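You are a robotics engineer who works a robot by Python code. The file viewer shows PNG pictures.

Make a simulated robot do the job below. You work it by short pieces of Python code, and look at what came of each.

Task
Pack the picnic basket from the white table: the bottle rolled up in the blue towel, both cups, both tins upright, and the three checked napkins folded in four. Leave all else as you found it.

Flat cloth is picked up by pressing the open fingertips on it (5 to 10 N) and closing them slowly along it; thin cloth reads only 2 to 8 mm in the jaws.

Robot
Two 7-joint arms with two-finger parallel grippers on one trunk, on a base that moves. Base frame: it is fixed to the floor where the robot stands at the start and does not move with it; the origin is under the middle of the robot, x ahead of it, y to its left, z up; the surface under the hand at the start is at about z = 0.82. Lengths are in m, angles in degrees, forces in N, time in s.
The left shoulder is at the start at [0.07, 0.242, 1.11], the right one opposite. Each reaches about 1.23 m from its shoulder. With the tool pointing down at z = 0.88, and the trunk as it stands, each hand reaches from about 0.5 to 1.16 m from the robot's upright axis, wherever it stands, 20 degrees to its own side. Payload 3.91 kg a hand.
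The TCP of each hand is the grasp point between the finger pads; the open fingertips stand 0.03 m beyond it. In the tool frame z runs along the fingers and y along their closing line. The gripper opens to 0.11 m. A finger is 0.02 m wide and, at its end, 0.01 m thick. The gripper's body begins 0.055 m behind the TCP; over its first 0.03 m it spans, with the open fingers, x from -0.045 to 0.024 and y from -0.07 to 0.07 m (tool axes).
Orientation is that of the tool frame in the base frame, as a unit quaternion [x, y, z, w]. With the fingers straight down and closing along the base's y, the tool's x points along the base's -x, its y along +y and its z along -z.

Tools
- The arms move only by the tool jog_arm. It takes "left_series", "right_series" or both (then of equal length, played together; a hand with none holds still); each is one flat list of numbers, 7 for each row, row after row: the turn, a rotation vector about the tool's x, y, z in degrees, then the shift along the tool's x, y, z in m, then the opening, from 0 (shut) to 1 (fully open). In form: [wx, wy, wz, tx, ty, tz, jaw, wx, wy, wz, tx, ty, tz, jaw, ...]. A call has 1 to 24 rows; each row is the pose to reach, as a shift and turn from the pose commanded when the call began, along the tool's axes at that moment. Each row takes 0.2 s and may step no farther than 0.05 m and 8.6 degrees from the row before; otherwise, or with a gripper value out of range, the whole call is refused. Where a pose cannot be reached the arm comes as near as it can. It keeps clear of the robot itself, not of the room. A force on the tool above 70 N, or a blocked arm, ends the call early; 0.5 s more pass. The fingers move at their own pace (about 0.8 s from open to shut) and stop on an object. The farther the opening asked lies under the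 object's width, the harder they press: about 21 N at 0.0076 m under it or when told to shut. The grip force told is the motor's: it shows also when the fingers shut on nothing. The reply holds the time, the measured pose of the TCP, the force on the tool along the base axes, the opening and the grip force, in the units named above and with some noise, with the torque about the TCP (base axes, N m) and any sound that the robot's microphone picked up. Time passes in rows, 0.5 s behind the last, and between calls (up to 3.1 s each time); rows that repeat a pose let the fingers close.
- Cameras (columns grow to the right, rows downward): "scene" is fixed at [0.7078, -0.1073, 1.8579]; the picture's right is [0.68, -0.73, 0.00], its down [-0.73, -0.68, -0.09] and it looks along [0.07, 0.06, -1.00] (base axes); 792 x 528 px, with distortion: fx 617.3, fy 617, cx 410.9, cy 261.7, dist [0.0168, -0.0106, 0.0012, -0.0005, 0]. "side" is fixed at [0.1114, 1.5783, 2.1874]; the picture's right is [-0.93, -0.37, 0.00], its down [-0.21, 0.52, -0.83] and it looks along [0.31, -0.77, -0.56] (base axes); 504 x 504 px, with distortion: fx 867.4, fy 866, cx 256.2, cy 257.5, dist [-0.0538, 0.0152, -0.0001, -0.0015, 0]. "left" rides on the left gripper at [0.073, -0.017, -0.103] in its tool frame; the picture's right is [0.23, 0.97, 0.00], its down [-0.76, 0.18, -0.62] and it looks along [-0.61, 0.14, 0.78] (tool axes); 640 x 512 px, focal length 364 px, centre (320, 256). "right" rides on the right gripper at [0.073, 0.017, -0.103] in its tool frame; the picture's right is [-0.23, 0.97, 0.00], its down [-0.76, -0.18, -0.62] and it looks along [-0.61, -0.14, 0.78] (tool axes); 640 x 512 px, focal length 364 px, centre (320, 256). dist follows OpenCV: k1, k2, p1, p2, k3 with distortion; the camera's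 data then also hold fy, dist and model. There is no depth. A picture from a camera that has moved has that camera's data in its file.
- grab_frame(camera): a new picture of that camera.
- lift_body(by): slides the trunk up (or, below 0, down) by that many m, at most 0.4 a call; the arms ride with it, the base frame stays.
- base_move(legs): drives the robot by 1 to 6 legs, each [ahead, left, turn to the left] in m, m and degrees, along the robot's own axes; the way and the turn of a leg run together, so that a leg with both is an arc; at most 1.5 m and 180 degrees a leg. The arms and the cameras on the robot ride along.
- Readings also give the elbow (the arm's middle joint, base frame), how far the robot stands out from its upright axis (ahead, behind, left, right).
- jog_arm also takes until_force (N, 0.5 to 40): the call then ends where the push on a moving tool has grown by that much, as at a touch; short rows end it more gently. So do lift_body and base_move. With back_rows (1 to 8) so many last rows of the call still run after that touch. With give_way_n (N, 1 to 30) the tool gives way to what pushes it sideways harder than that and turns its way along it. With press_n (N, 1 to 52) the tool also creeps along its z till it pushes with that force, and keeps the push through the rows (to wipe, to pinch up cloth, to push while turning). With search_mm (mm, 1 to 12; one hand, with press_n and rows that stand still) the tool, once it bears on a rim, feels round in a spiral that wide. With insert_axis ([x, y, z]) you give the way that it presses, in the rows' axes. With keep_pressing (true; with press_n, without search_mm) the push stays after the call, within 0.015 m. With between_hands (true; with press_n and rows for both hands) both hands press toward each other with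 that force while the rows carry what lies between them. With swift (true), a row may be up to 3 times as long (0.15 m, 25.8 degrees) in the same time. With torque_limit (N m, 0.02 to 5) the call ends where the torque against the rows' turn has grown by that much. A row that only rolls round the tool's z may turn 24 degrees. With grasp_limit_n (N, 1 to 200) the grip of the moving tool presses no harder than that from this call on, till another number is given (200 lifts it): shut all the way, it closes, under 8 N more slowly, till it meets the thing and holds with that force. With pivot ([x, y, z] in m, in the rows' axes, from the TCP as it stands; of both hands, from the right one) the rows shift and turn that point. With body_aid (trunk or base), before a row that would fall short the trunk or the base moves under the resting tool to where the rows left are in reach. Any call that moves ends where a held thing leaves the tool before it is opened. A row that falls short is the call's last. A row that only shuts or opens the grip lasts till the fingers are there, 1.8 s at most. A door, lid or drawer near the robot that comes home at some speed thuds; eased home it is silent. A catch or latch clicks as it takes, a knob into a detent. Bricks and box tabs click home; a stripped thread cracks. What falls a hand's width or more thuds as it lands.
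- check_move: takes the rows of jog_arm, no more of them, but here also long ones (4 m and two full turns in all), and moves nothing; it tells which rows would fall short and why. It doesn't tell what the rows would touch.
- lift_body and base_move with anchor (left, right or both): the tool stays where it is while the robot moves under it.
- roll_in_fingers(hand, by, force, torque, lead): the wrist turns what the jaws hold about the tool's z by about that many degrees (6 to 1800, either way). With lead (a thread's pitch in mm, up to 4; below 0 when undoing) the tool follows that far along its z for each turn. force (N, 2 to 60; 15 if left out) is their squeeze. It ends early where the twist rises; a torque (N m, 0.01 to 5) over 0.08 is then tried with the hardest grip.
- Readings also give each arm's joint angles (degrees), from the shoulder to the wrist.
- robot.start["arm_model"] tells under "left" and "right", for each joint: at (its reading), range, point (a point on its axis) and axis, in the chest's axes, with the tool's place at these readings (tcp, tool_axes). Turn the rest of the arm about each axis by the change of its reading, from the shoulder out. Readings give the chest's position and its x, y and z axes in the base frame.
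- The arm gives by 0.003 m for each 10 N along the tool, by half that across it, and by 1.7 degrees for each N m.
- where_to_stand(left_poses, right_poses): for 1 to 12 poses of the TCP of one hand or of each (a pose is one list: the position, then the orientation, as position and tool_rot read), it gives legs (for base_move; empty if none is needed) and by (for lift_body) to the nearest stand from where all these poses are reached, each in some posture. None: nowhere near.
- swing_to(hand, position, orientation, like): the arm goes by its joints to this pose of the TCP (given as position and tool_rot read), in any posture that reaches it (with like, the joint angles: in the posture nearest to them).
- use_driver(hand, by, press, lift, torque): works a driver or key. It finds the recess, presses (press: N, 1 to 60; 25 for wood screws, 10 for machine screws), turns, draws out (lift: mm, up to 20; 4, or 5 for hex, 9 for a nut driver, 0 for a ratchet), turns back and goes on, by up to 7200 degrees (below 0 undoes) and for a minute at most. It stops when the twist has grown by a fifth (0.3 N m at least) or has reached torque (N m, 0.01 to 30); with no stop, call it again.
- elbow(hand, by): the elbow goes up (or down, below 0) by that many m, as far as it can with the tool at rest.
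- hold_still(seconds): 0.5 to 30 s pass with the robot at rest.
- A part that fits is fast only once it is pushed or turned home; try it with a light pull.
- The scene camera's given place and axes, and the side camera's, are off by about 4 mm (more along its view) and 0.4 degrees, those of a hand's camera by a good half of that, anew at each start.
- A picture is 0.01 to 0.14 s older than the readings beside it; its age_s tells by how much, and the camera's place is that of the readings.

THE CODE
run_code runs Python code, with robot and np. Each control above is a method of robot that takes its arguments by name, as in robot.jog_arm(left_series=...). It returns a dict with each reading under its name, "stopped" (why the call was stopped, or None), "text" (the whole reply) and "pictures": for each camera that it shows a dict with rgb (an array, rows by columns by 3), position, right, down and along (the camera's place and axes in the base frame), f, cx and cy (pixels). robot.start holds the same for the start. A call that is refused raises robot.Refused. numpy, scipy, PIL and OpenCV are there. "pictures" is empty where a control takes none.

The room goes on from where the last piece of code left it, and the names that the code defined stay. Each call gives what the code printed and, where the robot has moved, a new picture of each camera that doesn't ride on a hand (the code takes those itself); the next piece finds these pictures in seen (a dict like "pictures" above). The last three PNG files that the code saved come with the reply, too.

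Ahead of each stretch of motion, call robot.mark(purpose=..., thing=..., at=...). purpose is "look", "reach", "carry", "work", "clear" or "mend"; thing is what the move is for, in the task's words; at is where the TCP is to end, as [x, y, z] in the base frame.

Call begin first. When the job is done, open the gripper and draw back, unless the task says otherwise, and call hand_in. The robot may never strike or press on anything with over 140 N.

Request:
begin()

```text
The code runs in /workdir/runs/start0.
clock: 0.0
left_position: [0.6071, 0.208, 1.1067]
left_tool_rot: [-0.001, 1.0, 0.001, 0.0]
left_wrist_force: [0.0, 0.0, 0.0]
left_ft_torque: [0.0, 0.0, 0.0]
left_width: 0.11
left_finger_force: 0.0
left_joint angles: [108.6, 54.4, -88.2, 123.2, -72.0, 97.9, -109.6]
left_elbow: [0.397, 0.661, 1.221]
right_position: [0.773, -0.3512, 1.0534]
right_tool_rot: [0.0, 1.0, 0.0, -0.001]
right_wrist_force: [0.0, 0.0, 0.0]
right_ft_torque: [0.0, 0.0, 0.0]
right_width: 0.11
right_finger_force: 0.1
right_joint angles: [102.4, 57.0, -91.2, 101.7, -81.8, 97.4, -134.8]
right_elbow: [0.388, -0.676, 1.179]
trunk travel left (down, up): [-0.555, 0.385]
robot x, y, heading: [-0.0026, -0.0008, -0.2]
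stands out: [0.83, 0.27, 0.74, 0.76]
chest position: [0.0099, -0.0006, 1.109]
chest axes: [[1.0, 0.0, -0.0089], [0.0, 1.0, 0.0005], [0.0089, -0.0005, 1.0]]
at 0 s; pictures: scene, side
```

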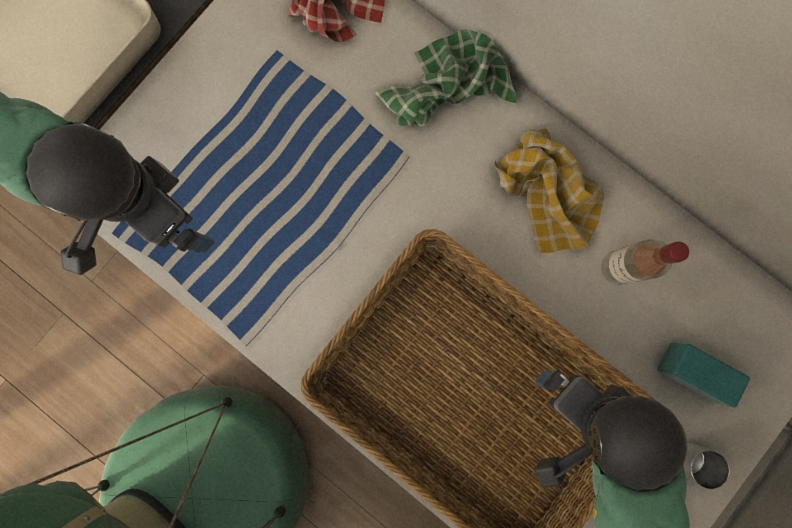

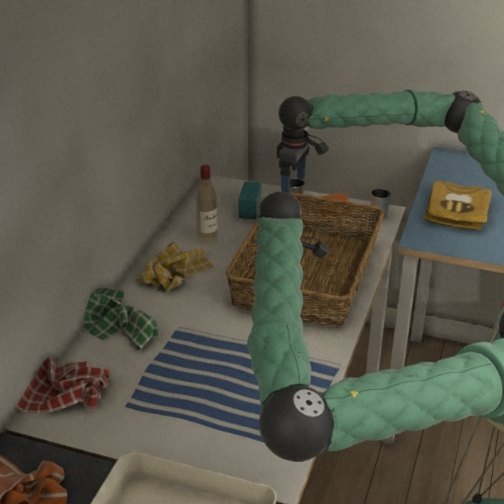

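```python
import numpy as np, cv2
from PIL import Image
print(robot.start.keys())
for k,v in robot.start.items():
    if k not in ('pictures','text'): print(k, v)
print({k:{kk:vv for kk,vv in v.items() if kk!='rgb'} for k,v in robot.start['pictures'].items()})
def save(a,name,s=1):
    im=Image.fromarray(a)
    if s!=1: im=im.resize((int(im.width*s),int(im.height*s)),Image.LANCZOS)
    im.save(name)
L=robot.grab_frame(camera='left'); R=robot.grab_frame(camera='right')
print(L['text'])
print({k:{kk:vv for kk,vv in v.items() if kk!='rgb'} for k,v in L['pictures'].items()})
save(L['pictures']['left']['rgb'],'l.png',1.5)
save(R['pictures']['right']['rgb'],'r.png',1.5)
save(robot.start['pictures']['side']['rgb'],'side.png',2.5)
```

```text
dict_keys(['stopped', 'text', 'clock', 'left_position', 'left_tool_rot', 'left_wrist_force', 'left_ft_torque', 'left_width', 'left_finger_force', 'left_joint angles', 'left_elbow', 'right_position', 'right_tool_rot', 'right_wrist_force', 'right_ft_torque', 'right_width', 'right_finger_force', 'right_joint angles', 'right_elbow', 'trunk travel left (down, up)', 'robot x, y, heading', 'stands out', 'chest position', 'chest axes', 'pictures', 'arm_model'])
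stopped None
clock 0.0
left_position [0.6071, 0.208, 1.1067]
left_tool_rot [-0.001, 1.0, 0.001, 0.0]
left_wrist_force [0.0, 0.0, 0.0]
left_ft_torque [0.0, 0.0, 0.0]
left_width 0.11
left_finger_force 0.0
left_joint angles [108.6, 54.4, -88.2, 123.2, -72.0, 97.9, -109.6]
left_elbow [0.397, 0.661, 1.221]
right_position [0.773, -0.3512, 1.0534]
right_tool_rot [0.0, 1.0, 0.0, -0.001]
right_wrist_force [0.0, 0.0, 0.0]
right_ft_torque [0.0, 0.0, 0.0]
right_width 0.11
right_finger_force 0.1
right_joint angles [102.4, 57.0, -91.2, 101.7, -81.8, 97.4, -134.8]
right_elbow [0.388, -0.676, 1.179]
trunk travel left (down, up) [-0.555, 0.385]
robot x, y, heading [-0.0026, -0.0008, -0.2]
stands out [0.83, 0.27, 0.74, 0.76]
chest position [0.0099, -0.0006, 1.109]
chest axes [[1.0, 0.0, -0.0089], [0.0, 1.0, 0.0005], [0.0089, -0.0005, 1.0]]
arm_model {'left': {'at': [108.61, 54.39, -88.18, 123.24, -72.0, 97.92, -109.61], 'range': [[-66.0, 170.0], [-23.0, 147.0], [-147.0, 147.0], [2.0, 144.0], [-164.0, 164.0], [-115.0, 115.0], [-172.0, 172.0]], 'point': [[0.0601, 0.1565, 0.0012], [0.0601, 0.2431, 0.0011], [0.1493, 0.375, 0.032], [0.3857, 0.6612, 0.1151], [0.4712, 0.5257, 0.15], [0.5839, 0.2092, 0.1987], [0.5849, 0.2092, 0.1438]], 'axis': [[0.0, -1.0, 0.0005], [-0.3276, 0.0005, 0.9448], [-0.5501, -0.8131, -0.1903], [0.3518, -0.019, -0.9359], [-0.3319, 0.9323, -0.1437], [0.9411, 0.3377, 0.0167], [-0.0178, 0.0, 0.9998]], 'slides': [False, False, False, False, False, False, False], 'tcp': [0.5873, 0.2093, 0.0088], 'tool_axes': [[-0.9998, -0.0022, -0.0178], [-0.0022, 1.0, 0.0], [0.0178, 0.0, -0.9998]]}, 'right': {'at': [102.43, 56.96, -91.18, 101.74, -81.78, 97.38, -134.77], 'range': [[-66.0, 170.0], [-23.0, 147.0], [-147.0, 147.0], [2.0, 144.0], [-164.0, 164.0], [-115.0, 115.0], [-172.0, 172.0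]], 'point': [[0.0601, -0.1553, 0.0014], [0.0601, -0.2419, 0.0014], [0.1463, -0.3779, 0.0213], [0.3779, -0.675, 0.0739], [0.5146, -0.5888, 0.1018], [0.7509, -0.3497, 0.149], [0.7519, -0.3498, 0.094]], 'axis': [[0.0, -1.0, 0.0005], [0.224, -0.0005, -0.9746], [0.5313, -0.8383, 0.1226], [-0.2072, 0.0117, 0.9782], [0.6962, 0.7043, 0.139], [-0.7099, 0.7042, -0.0127], [0.0165, -0.0014, -0.9999]], 'slides': [False, False, False, False, False, False, False], 'tcp': [0.7541, -0.35, -0.0409], 'tool_axes': [[-0.9999, -0.0001, -0.0165], [0.0, 1.0, -0.0014], [0.0165, -0.0014, -0.9999]]}}
{'scene': {'position': array([ 0.7078, -0.1073,  1.8579]), 'right': array([ 0.6807, -0.7326,  0.    ]), 'down': array([-0.7295, -0.6779, -0.0912]), 'along': array([ 0.0668,  0.062 , -0.9958]), 'f': 617.3, 'cx': 410.9, 'cy': 261.7, 'fy': 617.0, 'dist': array([ 0.0168, -0.0106,  0.0012, -0.0005,  0.    ]), 'model': 'radial', 'age_s': 0.04}, 'right': {'position': array([ 0.6999, -0.3342,  1.156 ]), 'right': array([ 2.272e-01,  9.739e-01, -3.000e-04]), 'down': array([ 0.7626, -0.1778,  0.622 ]), 'along': array([ 0.6056, -0.1415, -0.783 ]), 'f': 363.9, 'cx': 320.0, 'cy': 256.0, 'age_s': 0.034}, 'left': {'position': array([0.5348, 0.1907, 1.2101]), 'right': array([-0.2292,  0.9734,  0.0014]), 'down': array([0.7614, 0.1783, 0.6232]), 'along': array([ 0.6064,  0.144 , -0.782 ]), 'f': 363.9, 'cx': 320.0, 'cy': 256.0, 'age_s': 0.05}, 'side': {'position': array([0.1114, 1.5783, 2.1874]), 'right': array([-0.9275, -0.3737,  0.    ]), 'down': array([-0.2111,  0.5238, -0.8253]), 'along': array([ 0.3084, -0.7655, -0.5647]), 'f': 867.4, 'cx': 256.2, 'cy': 257.5, 'fy': 866.0, 'dist': array([-0.0538,  0.0152, -0.0001, -0.0015,  0.    ]), 'model': 'radial', 'age_s': 0.048}}
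taken
{'left': {'position': array([0.5348, 0.1907, 1.2101]), 'right': array([-0.2292,  0.9734,  0.0014]), 'down': array([0.7614, 0.1783, 0.6232]), 'along': array([ 0.6064,  0.144 , -0.782 ]), 'f': 363.9, 'cx': 320.0, 'cy': 256.0, 'age_s': 0.05}}
at 0 s; pictures: l.png, r.png, side.png
```

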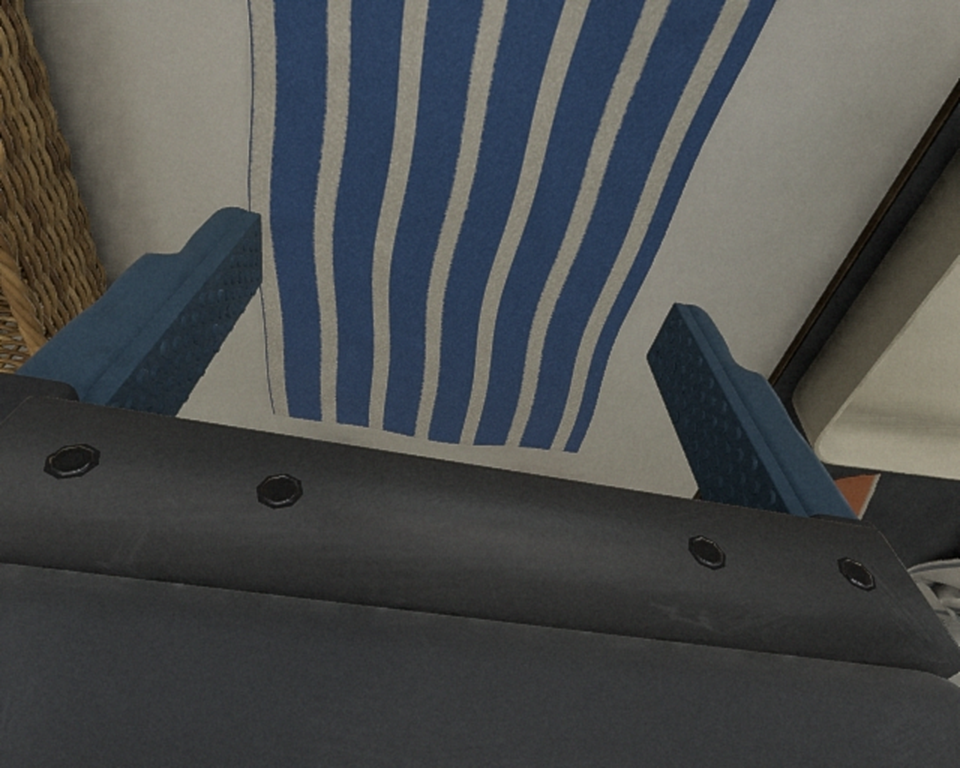

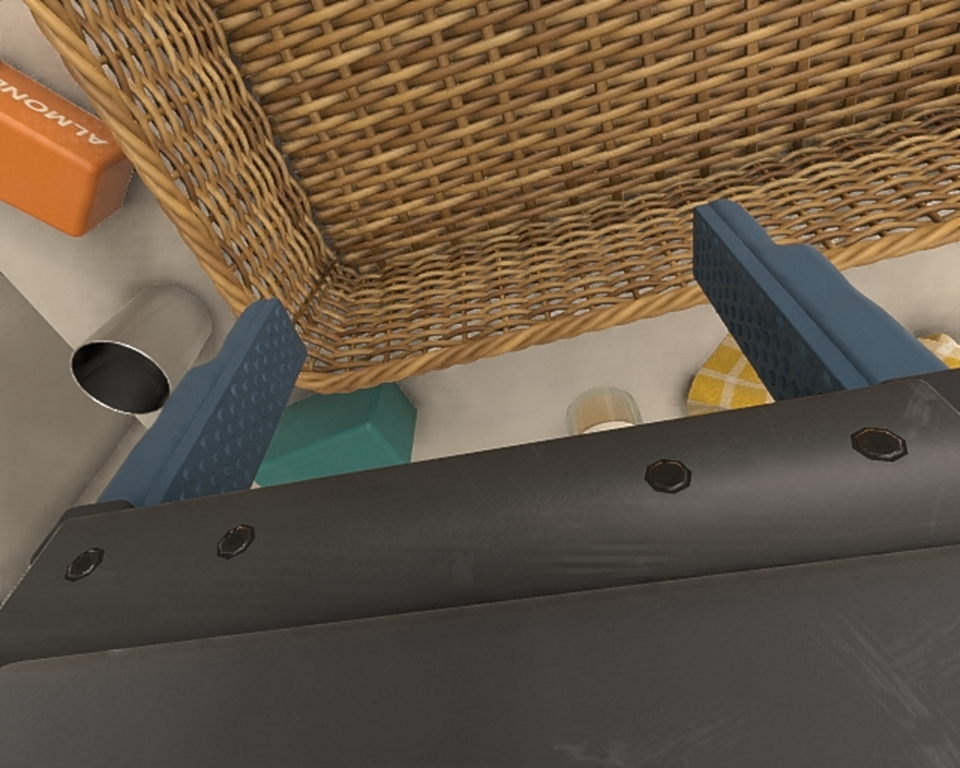

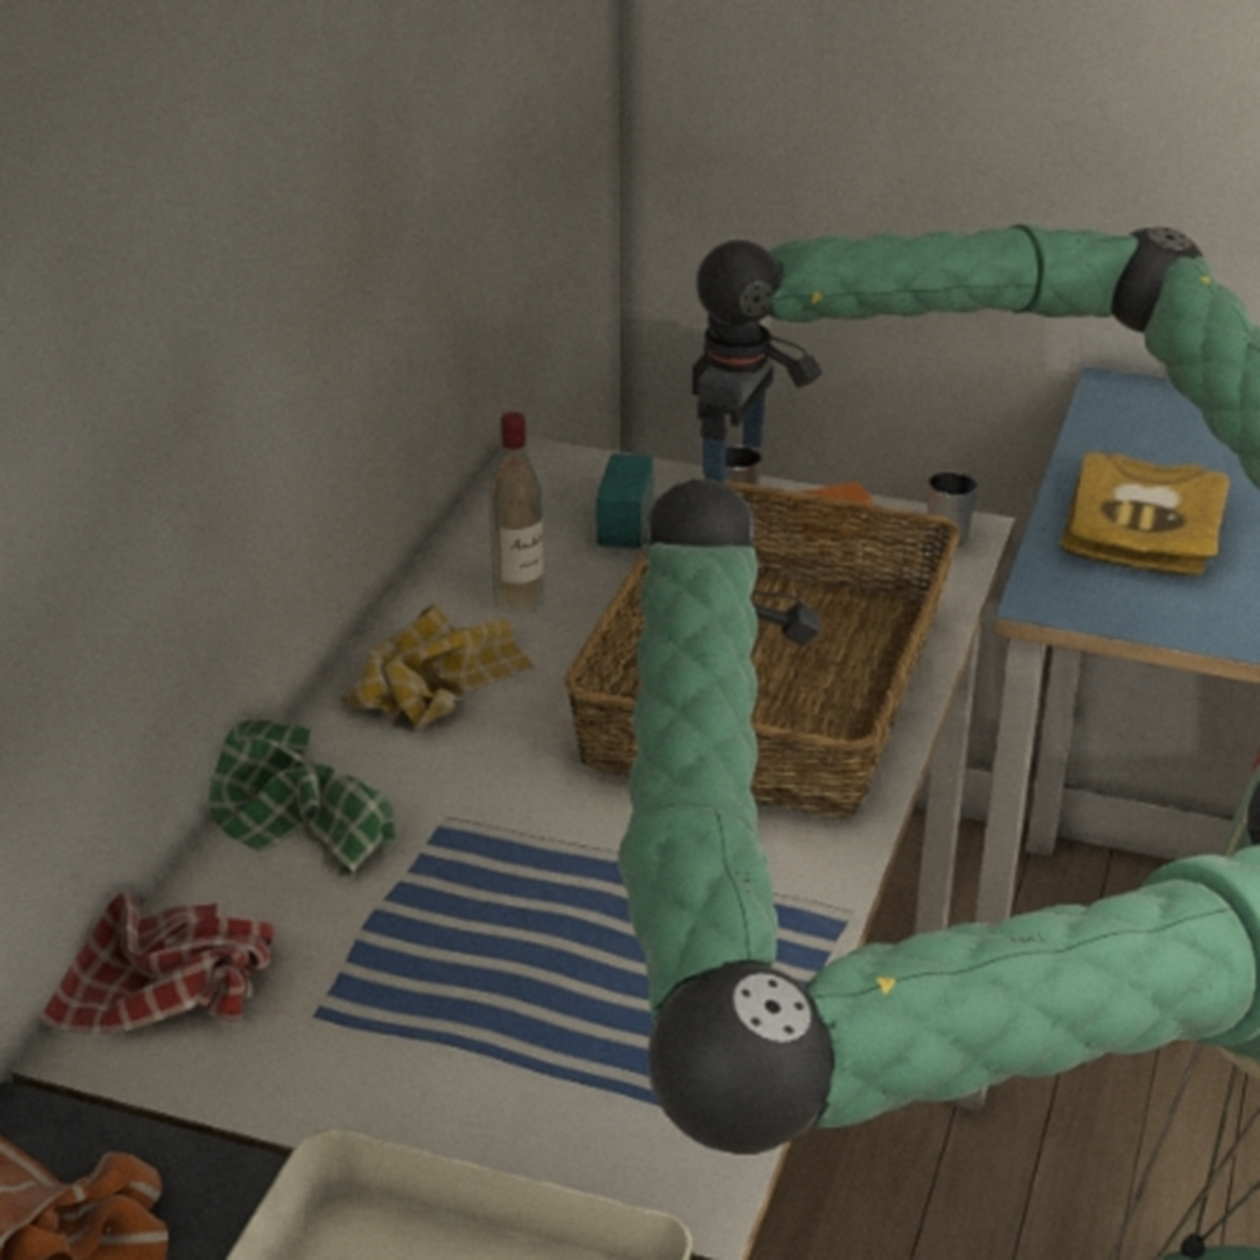

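```python
from scipy.spatial.transform import Rotation as Rot, Slerp
from PIL import ImageDraw
def camR(c): return np.array([c['right'],c['down'],c['along']],float)
def proj(c,P):
    P=np.asarray(P,float); sh=P.shape[:-1]
    q=(P.reshape(-1,3)-c['position'])@camR(c).T
    z=np.where(q[:,2]>1e-3,q[:,2],np.nan)
    x=q[:,0]/z; y=q[:,1]/z
    d=c.get('dist',None)
    if d is not None:
        k1,k2,p1,p2,k3=d; r2=x*x+y*y
        rad=1+k1*r2+k2*r2*r2+k3*r2**3
        x,y=x*rad+2*p1*x*y+p2*(r2+2*x*x), y*rad+p1*(r2+2*y*y)+2*p2*x*y
    return np.stack([c['f']*x+c['cx'],c.get('fy',c['f'])*y+c['cy']],-1).reshape(sh+(2,))
def ray(c,u,v):
    K=np.array([[c['f'],0,c['cx']],[0,c.get('fy',c['f']),c['cy']],[0,0,1]])
    d=c.get('dist',np.zeros(5))
    n=cv2.undistortPoints(np.array([[[u,v]]],float),K,np.asarray(d,float))[0,0]
    r=camR(c).T@np.array([n[0],n[1],1.0]); return r/np.linalg.norm(r)
def onz(c,u,v,z):
    r=ray(c,u,v); p=np.asarray(c['position']); return p+r*(z-p[2])/r[2]
def tri(*obs):
    A=np.zeros((3,3)); b=np.zeros(3)
    for c,u,v in obs:
        r=ray(c,u,v); M=np.eye(3)-np.outer(r,r); A+=M; b+=M@c['position']
    P=np.linalg.solve(A,b)
    return P,[np.round(proj(c,P)-[u,v],1) for c,u,v in obs]
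def ortho(c,x0,x1,y0,y1,z=0.82,res=0.001,grid=0.1,name=None,gain=1.0,pts=None):
    # picture up = +x, picture left = +y
    xs=np.arange(x1,x0,-res); ys=np.arange(y1,y0,-res)
    X,Y=np.meshgrid(xs,ys,indexing='ij')
    uv=proj(c,np.stack([X,Y,np.full_like(X,z)],-1)).astype(np.float32)
    uv=np.nan_to_num(uv,nan=-100)
    im=cv2.remap(c['rgb'],uv[...,0],uv[...,1],cv2.INTER_CUBIC)
    im=np.clip(im.astype(float)*gain,0,255).astype(np.uint8)
    I=Image.fromarray(im); D=ImageDraw.Draw(I,'RGBA')
    if grid:
        for x in np.arange(np.ceil(x0/grid-1e-6)*grid,x1,grid):
            r=(x1-x)/res; D.line([(0,r),(I.width,r)],fill=(0,255,255,70)); D.text((2,r+1),f'{x:.2f}',fill=(255,255,0,255))
        for y in np.arange(np.ceil(y0/grid-1e-6)*grid,y1,grid):
            r=(y1-y)/res; D.line([(r,0),(r,I.height)],fill=(0,255,255,70)); D.text((r+2,2),f'{y:.2f}',fill=(255,255,0,255))
    if pts is not None:
        for p in pts:
            a=(y1-p[1])/res; b=(x1-p[0])/res; D.ellipse([a-3,b-3,a+3,b+3],outline=(255,0,255,255))
    if name: I.save(name)
    return I
def crop(c,u0,v0,u1,v1,s,name,gain=1.0,step=20,pts=None):
    im=np.clip(c['rgb'][v0:v1,u0:u1].astype(float)*gain,0,255).astype(np.uint8)
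    I=Image.fromarray(im).resize(((u1-u0)*s,(v1-v0)*s),Image.BICUBIC); D=ImageDraw.Draw(I,'RGBA')
    if step:
        for u in range(-(-u0//step)*step,u1,step):
            a=(u-u0+.5)*s; D.line([(a,0),(a,8)],fill=(255,255,0,255)); D.text((a+2,8),str(u),fill=(255,255,0,255))
        for v in range(-(-v0//step)*step,v1,step):
            a=(v-v0+.5)*s; D.line([(0,a),(8,a)],fill=(255,255,0,255)); D.text((10,a-4),str(v),fill=(255,255,0,255))
    if pts is not None:
        for p in pts:
            u,v=proj(c,p); a=(u-u0+.5)*s; b=(v-v0+.5)*s; D.ellipse([a-3,b-3,a+3,b+3],outline=(255,0,255,255))
    if name: I.save(name)
    return I
S0=robot.start['pictures']['scene']; D0=robot.start['pictures']['side']
L0=L['pictures']['left']; R0=R['pictures']['right']
ortho(S0,0.35,1.25,-0.85,0.75,name='o1.png',gain=1.3)
ortho(D0,0.35,1.25,-0.85,0.75,name='o2.png',gain=1.3)
save(S0['rgb'],'scene.png',2)
```

```text
at 0 s; pictures: o1.png, o2.png, scene.png
```

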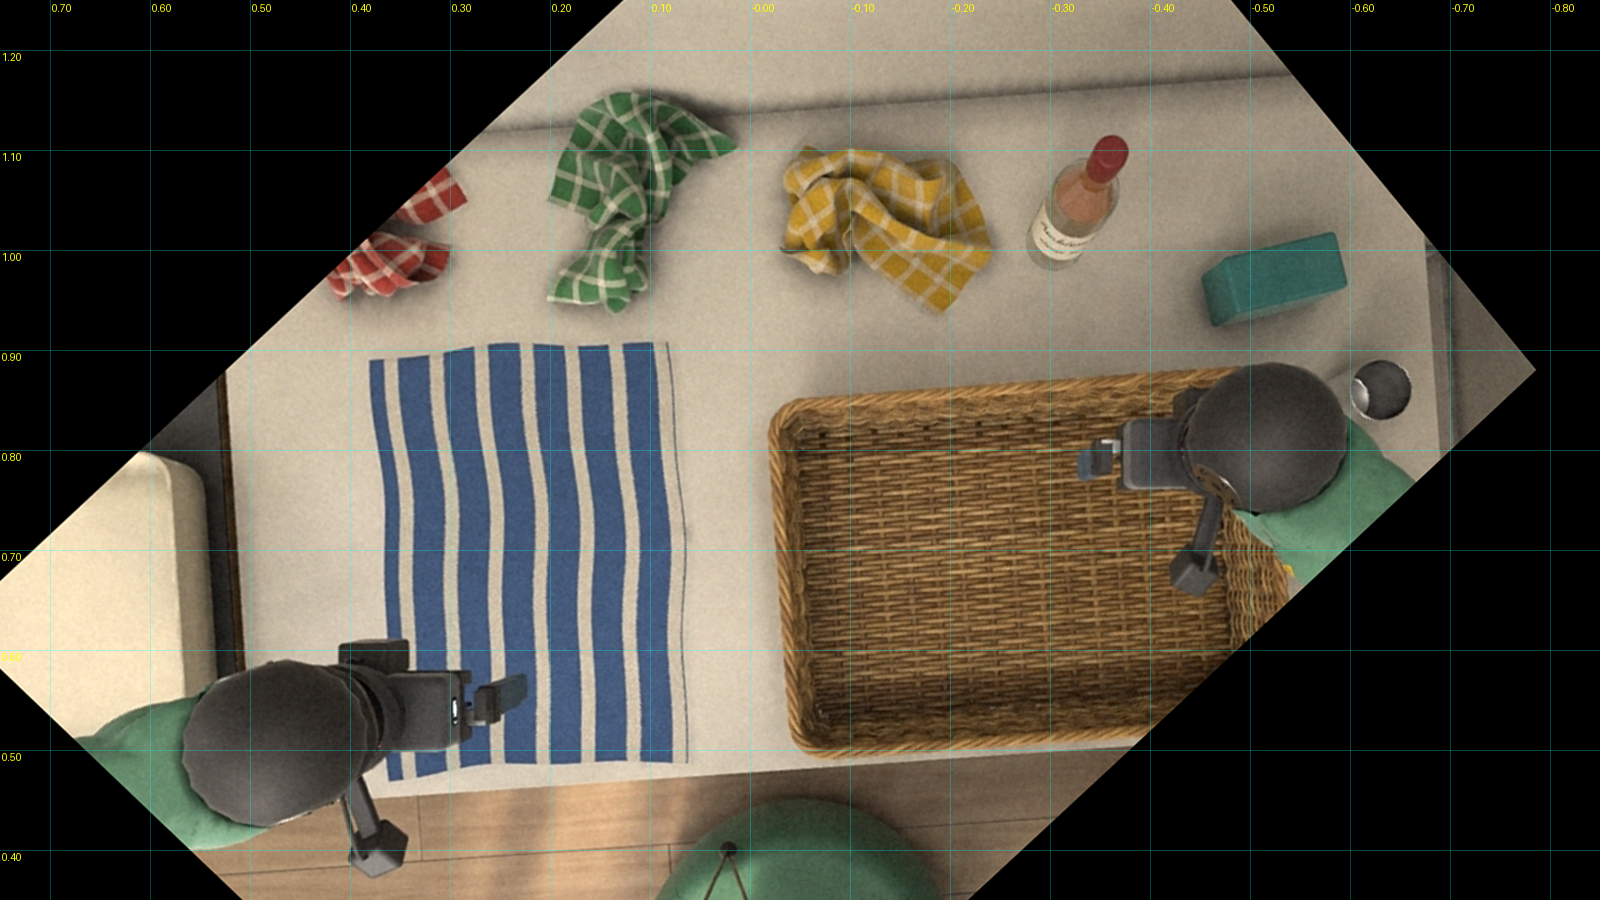

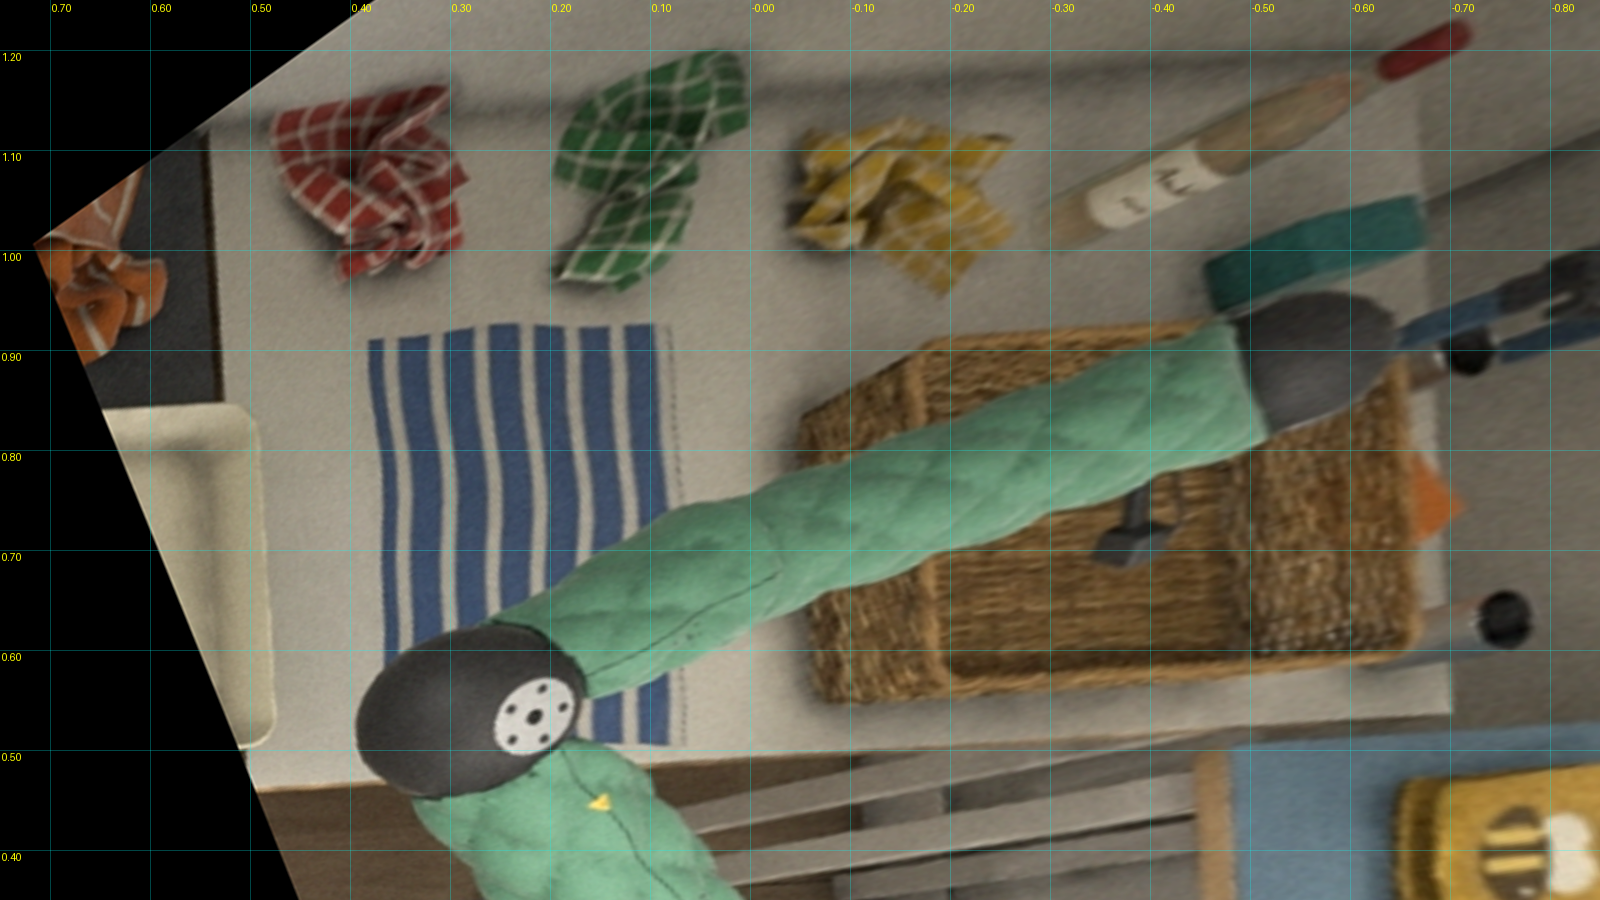

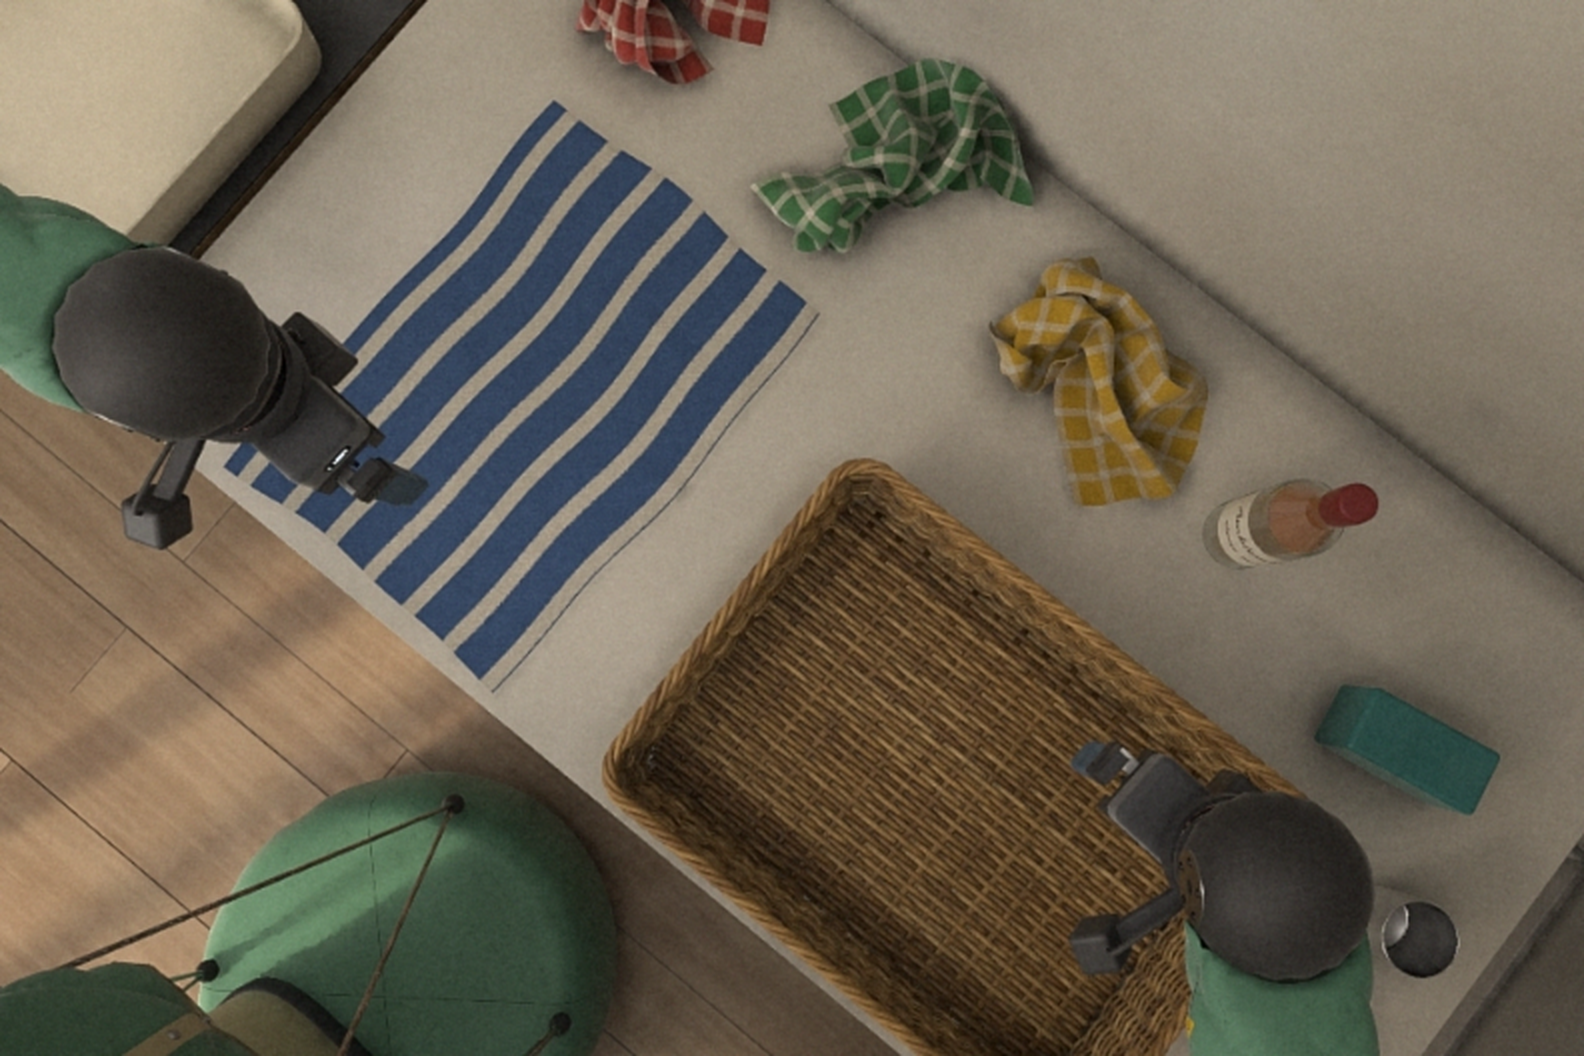

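```python
import time
def grab(cam,n=4):
    cs=[robot.grab_frame(camera=cam)['pictures'][cam] for _ in range(n)]
    c=dict(cs[-1]); c['rgb']=np.clip(np.mean([k['rgb'].astype(float) for k in cs],0)+.5,0,255).astype(np.uint8); return c
t=time.time()
S0=grab('scene',6); D0=grab('side',6); L0=grab('left',3); R0=grab('right',3)
print(time.time()-t)
crop(S0,580,210,792,510,4,'a.png',1.3)
crop(D0,170,150,420,340,6,'b.png',1.4)
ortho(L0,0.55,1.15,-0.1,0.6,name='c.png',gain=1.3,res=0.0007,grid=0.05)
```

```text
10.208463430404663
at 0 s; pictures: a.png, b.png, c.png
```

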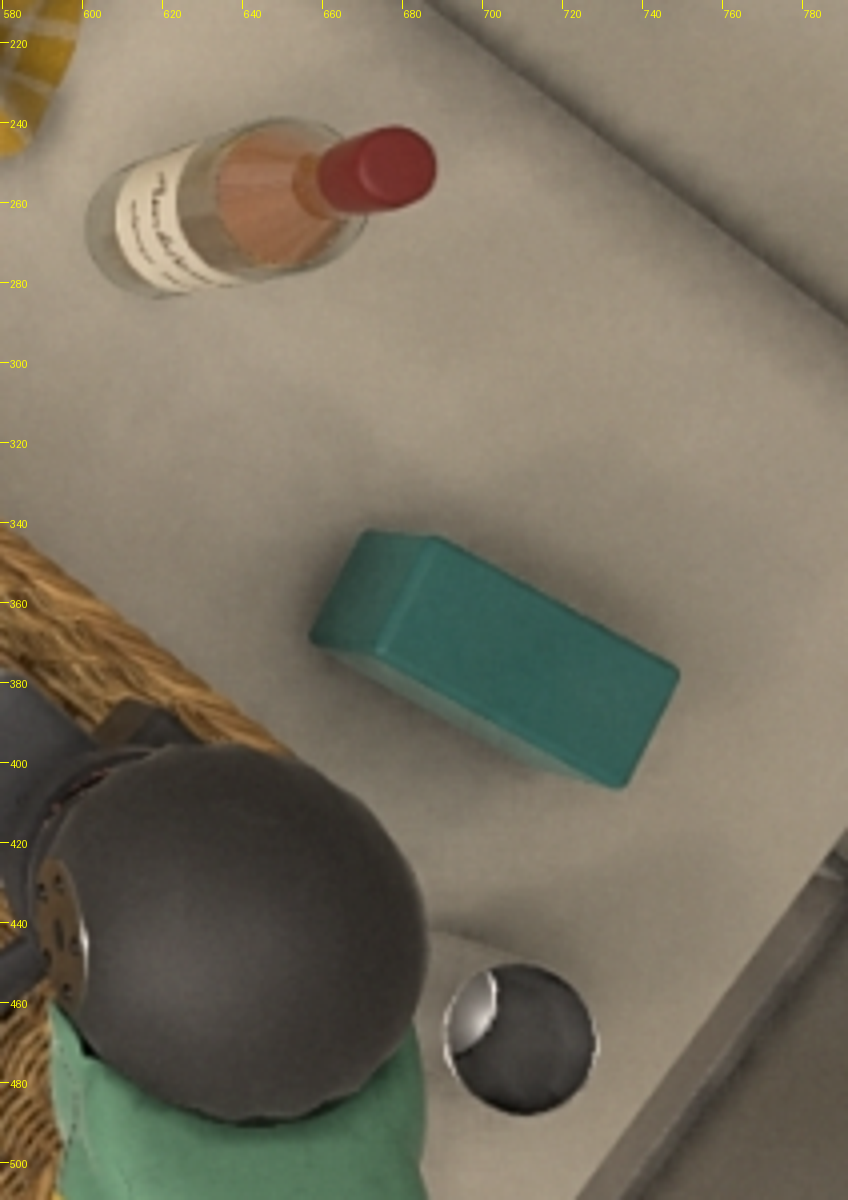

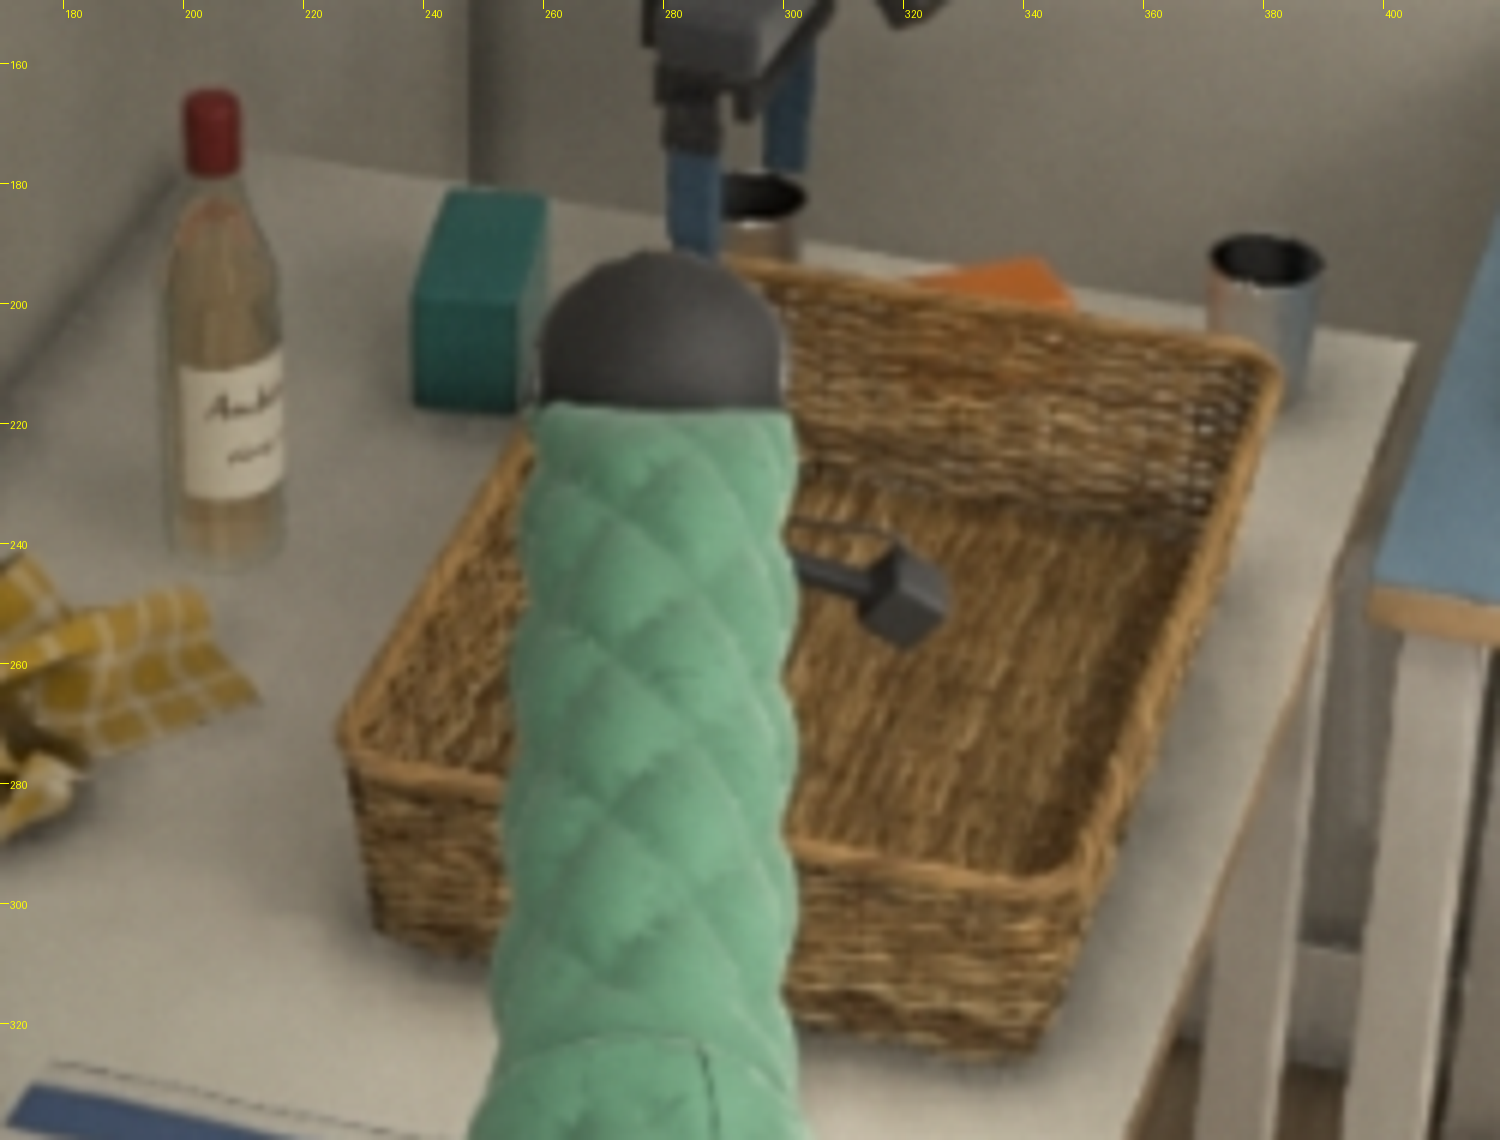

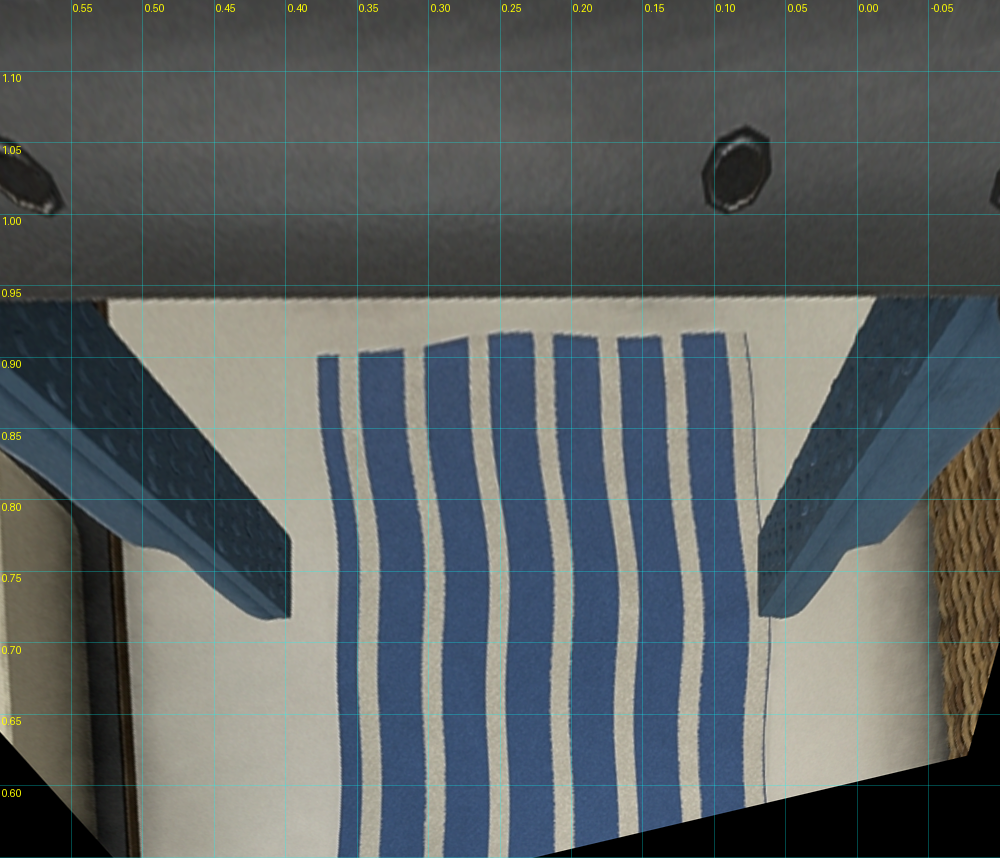

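```python
crop(R0,0,20,320,340,4,'a.png',1.0)
crop(R0,340,230,520,320,6,'b.png',1.0)
ortho(R0,0.45,1.15,-0.75,-0.05,name='c.png',gain=1.0,res=0.0007,grid=0.05)
```

```text
at 0 s; pictures: a.png, b.png, c.png
```

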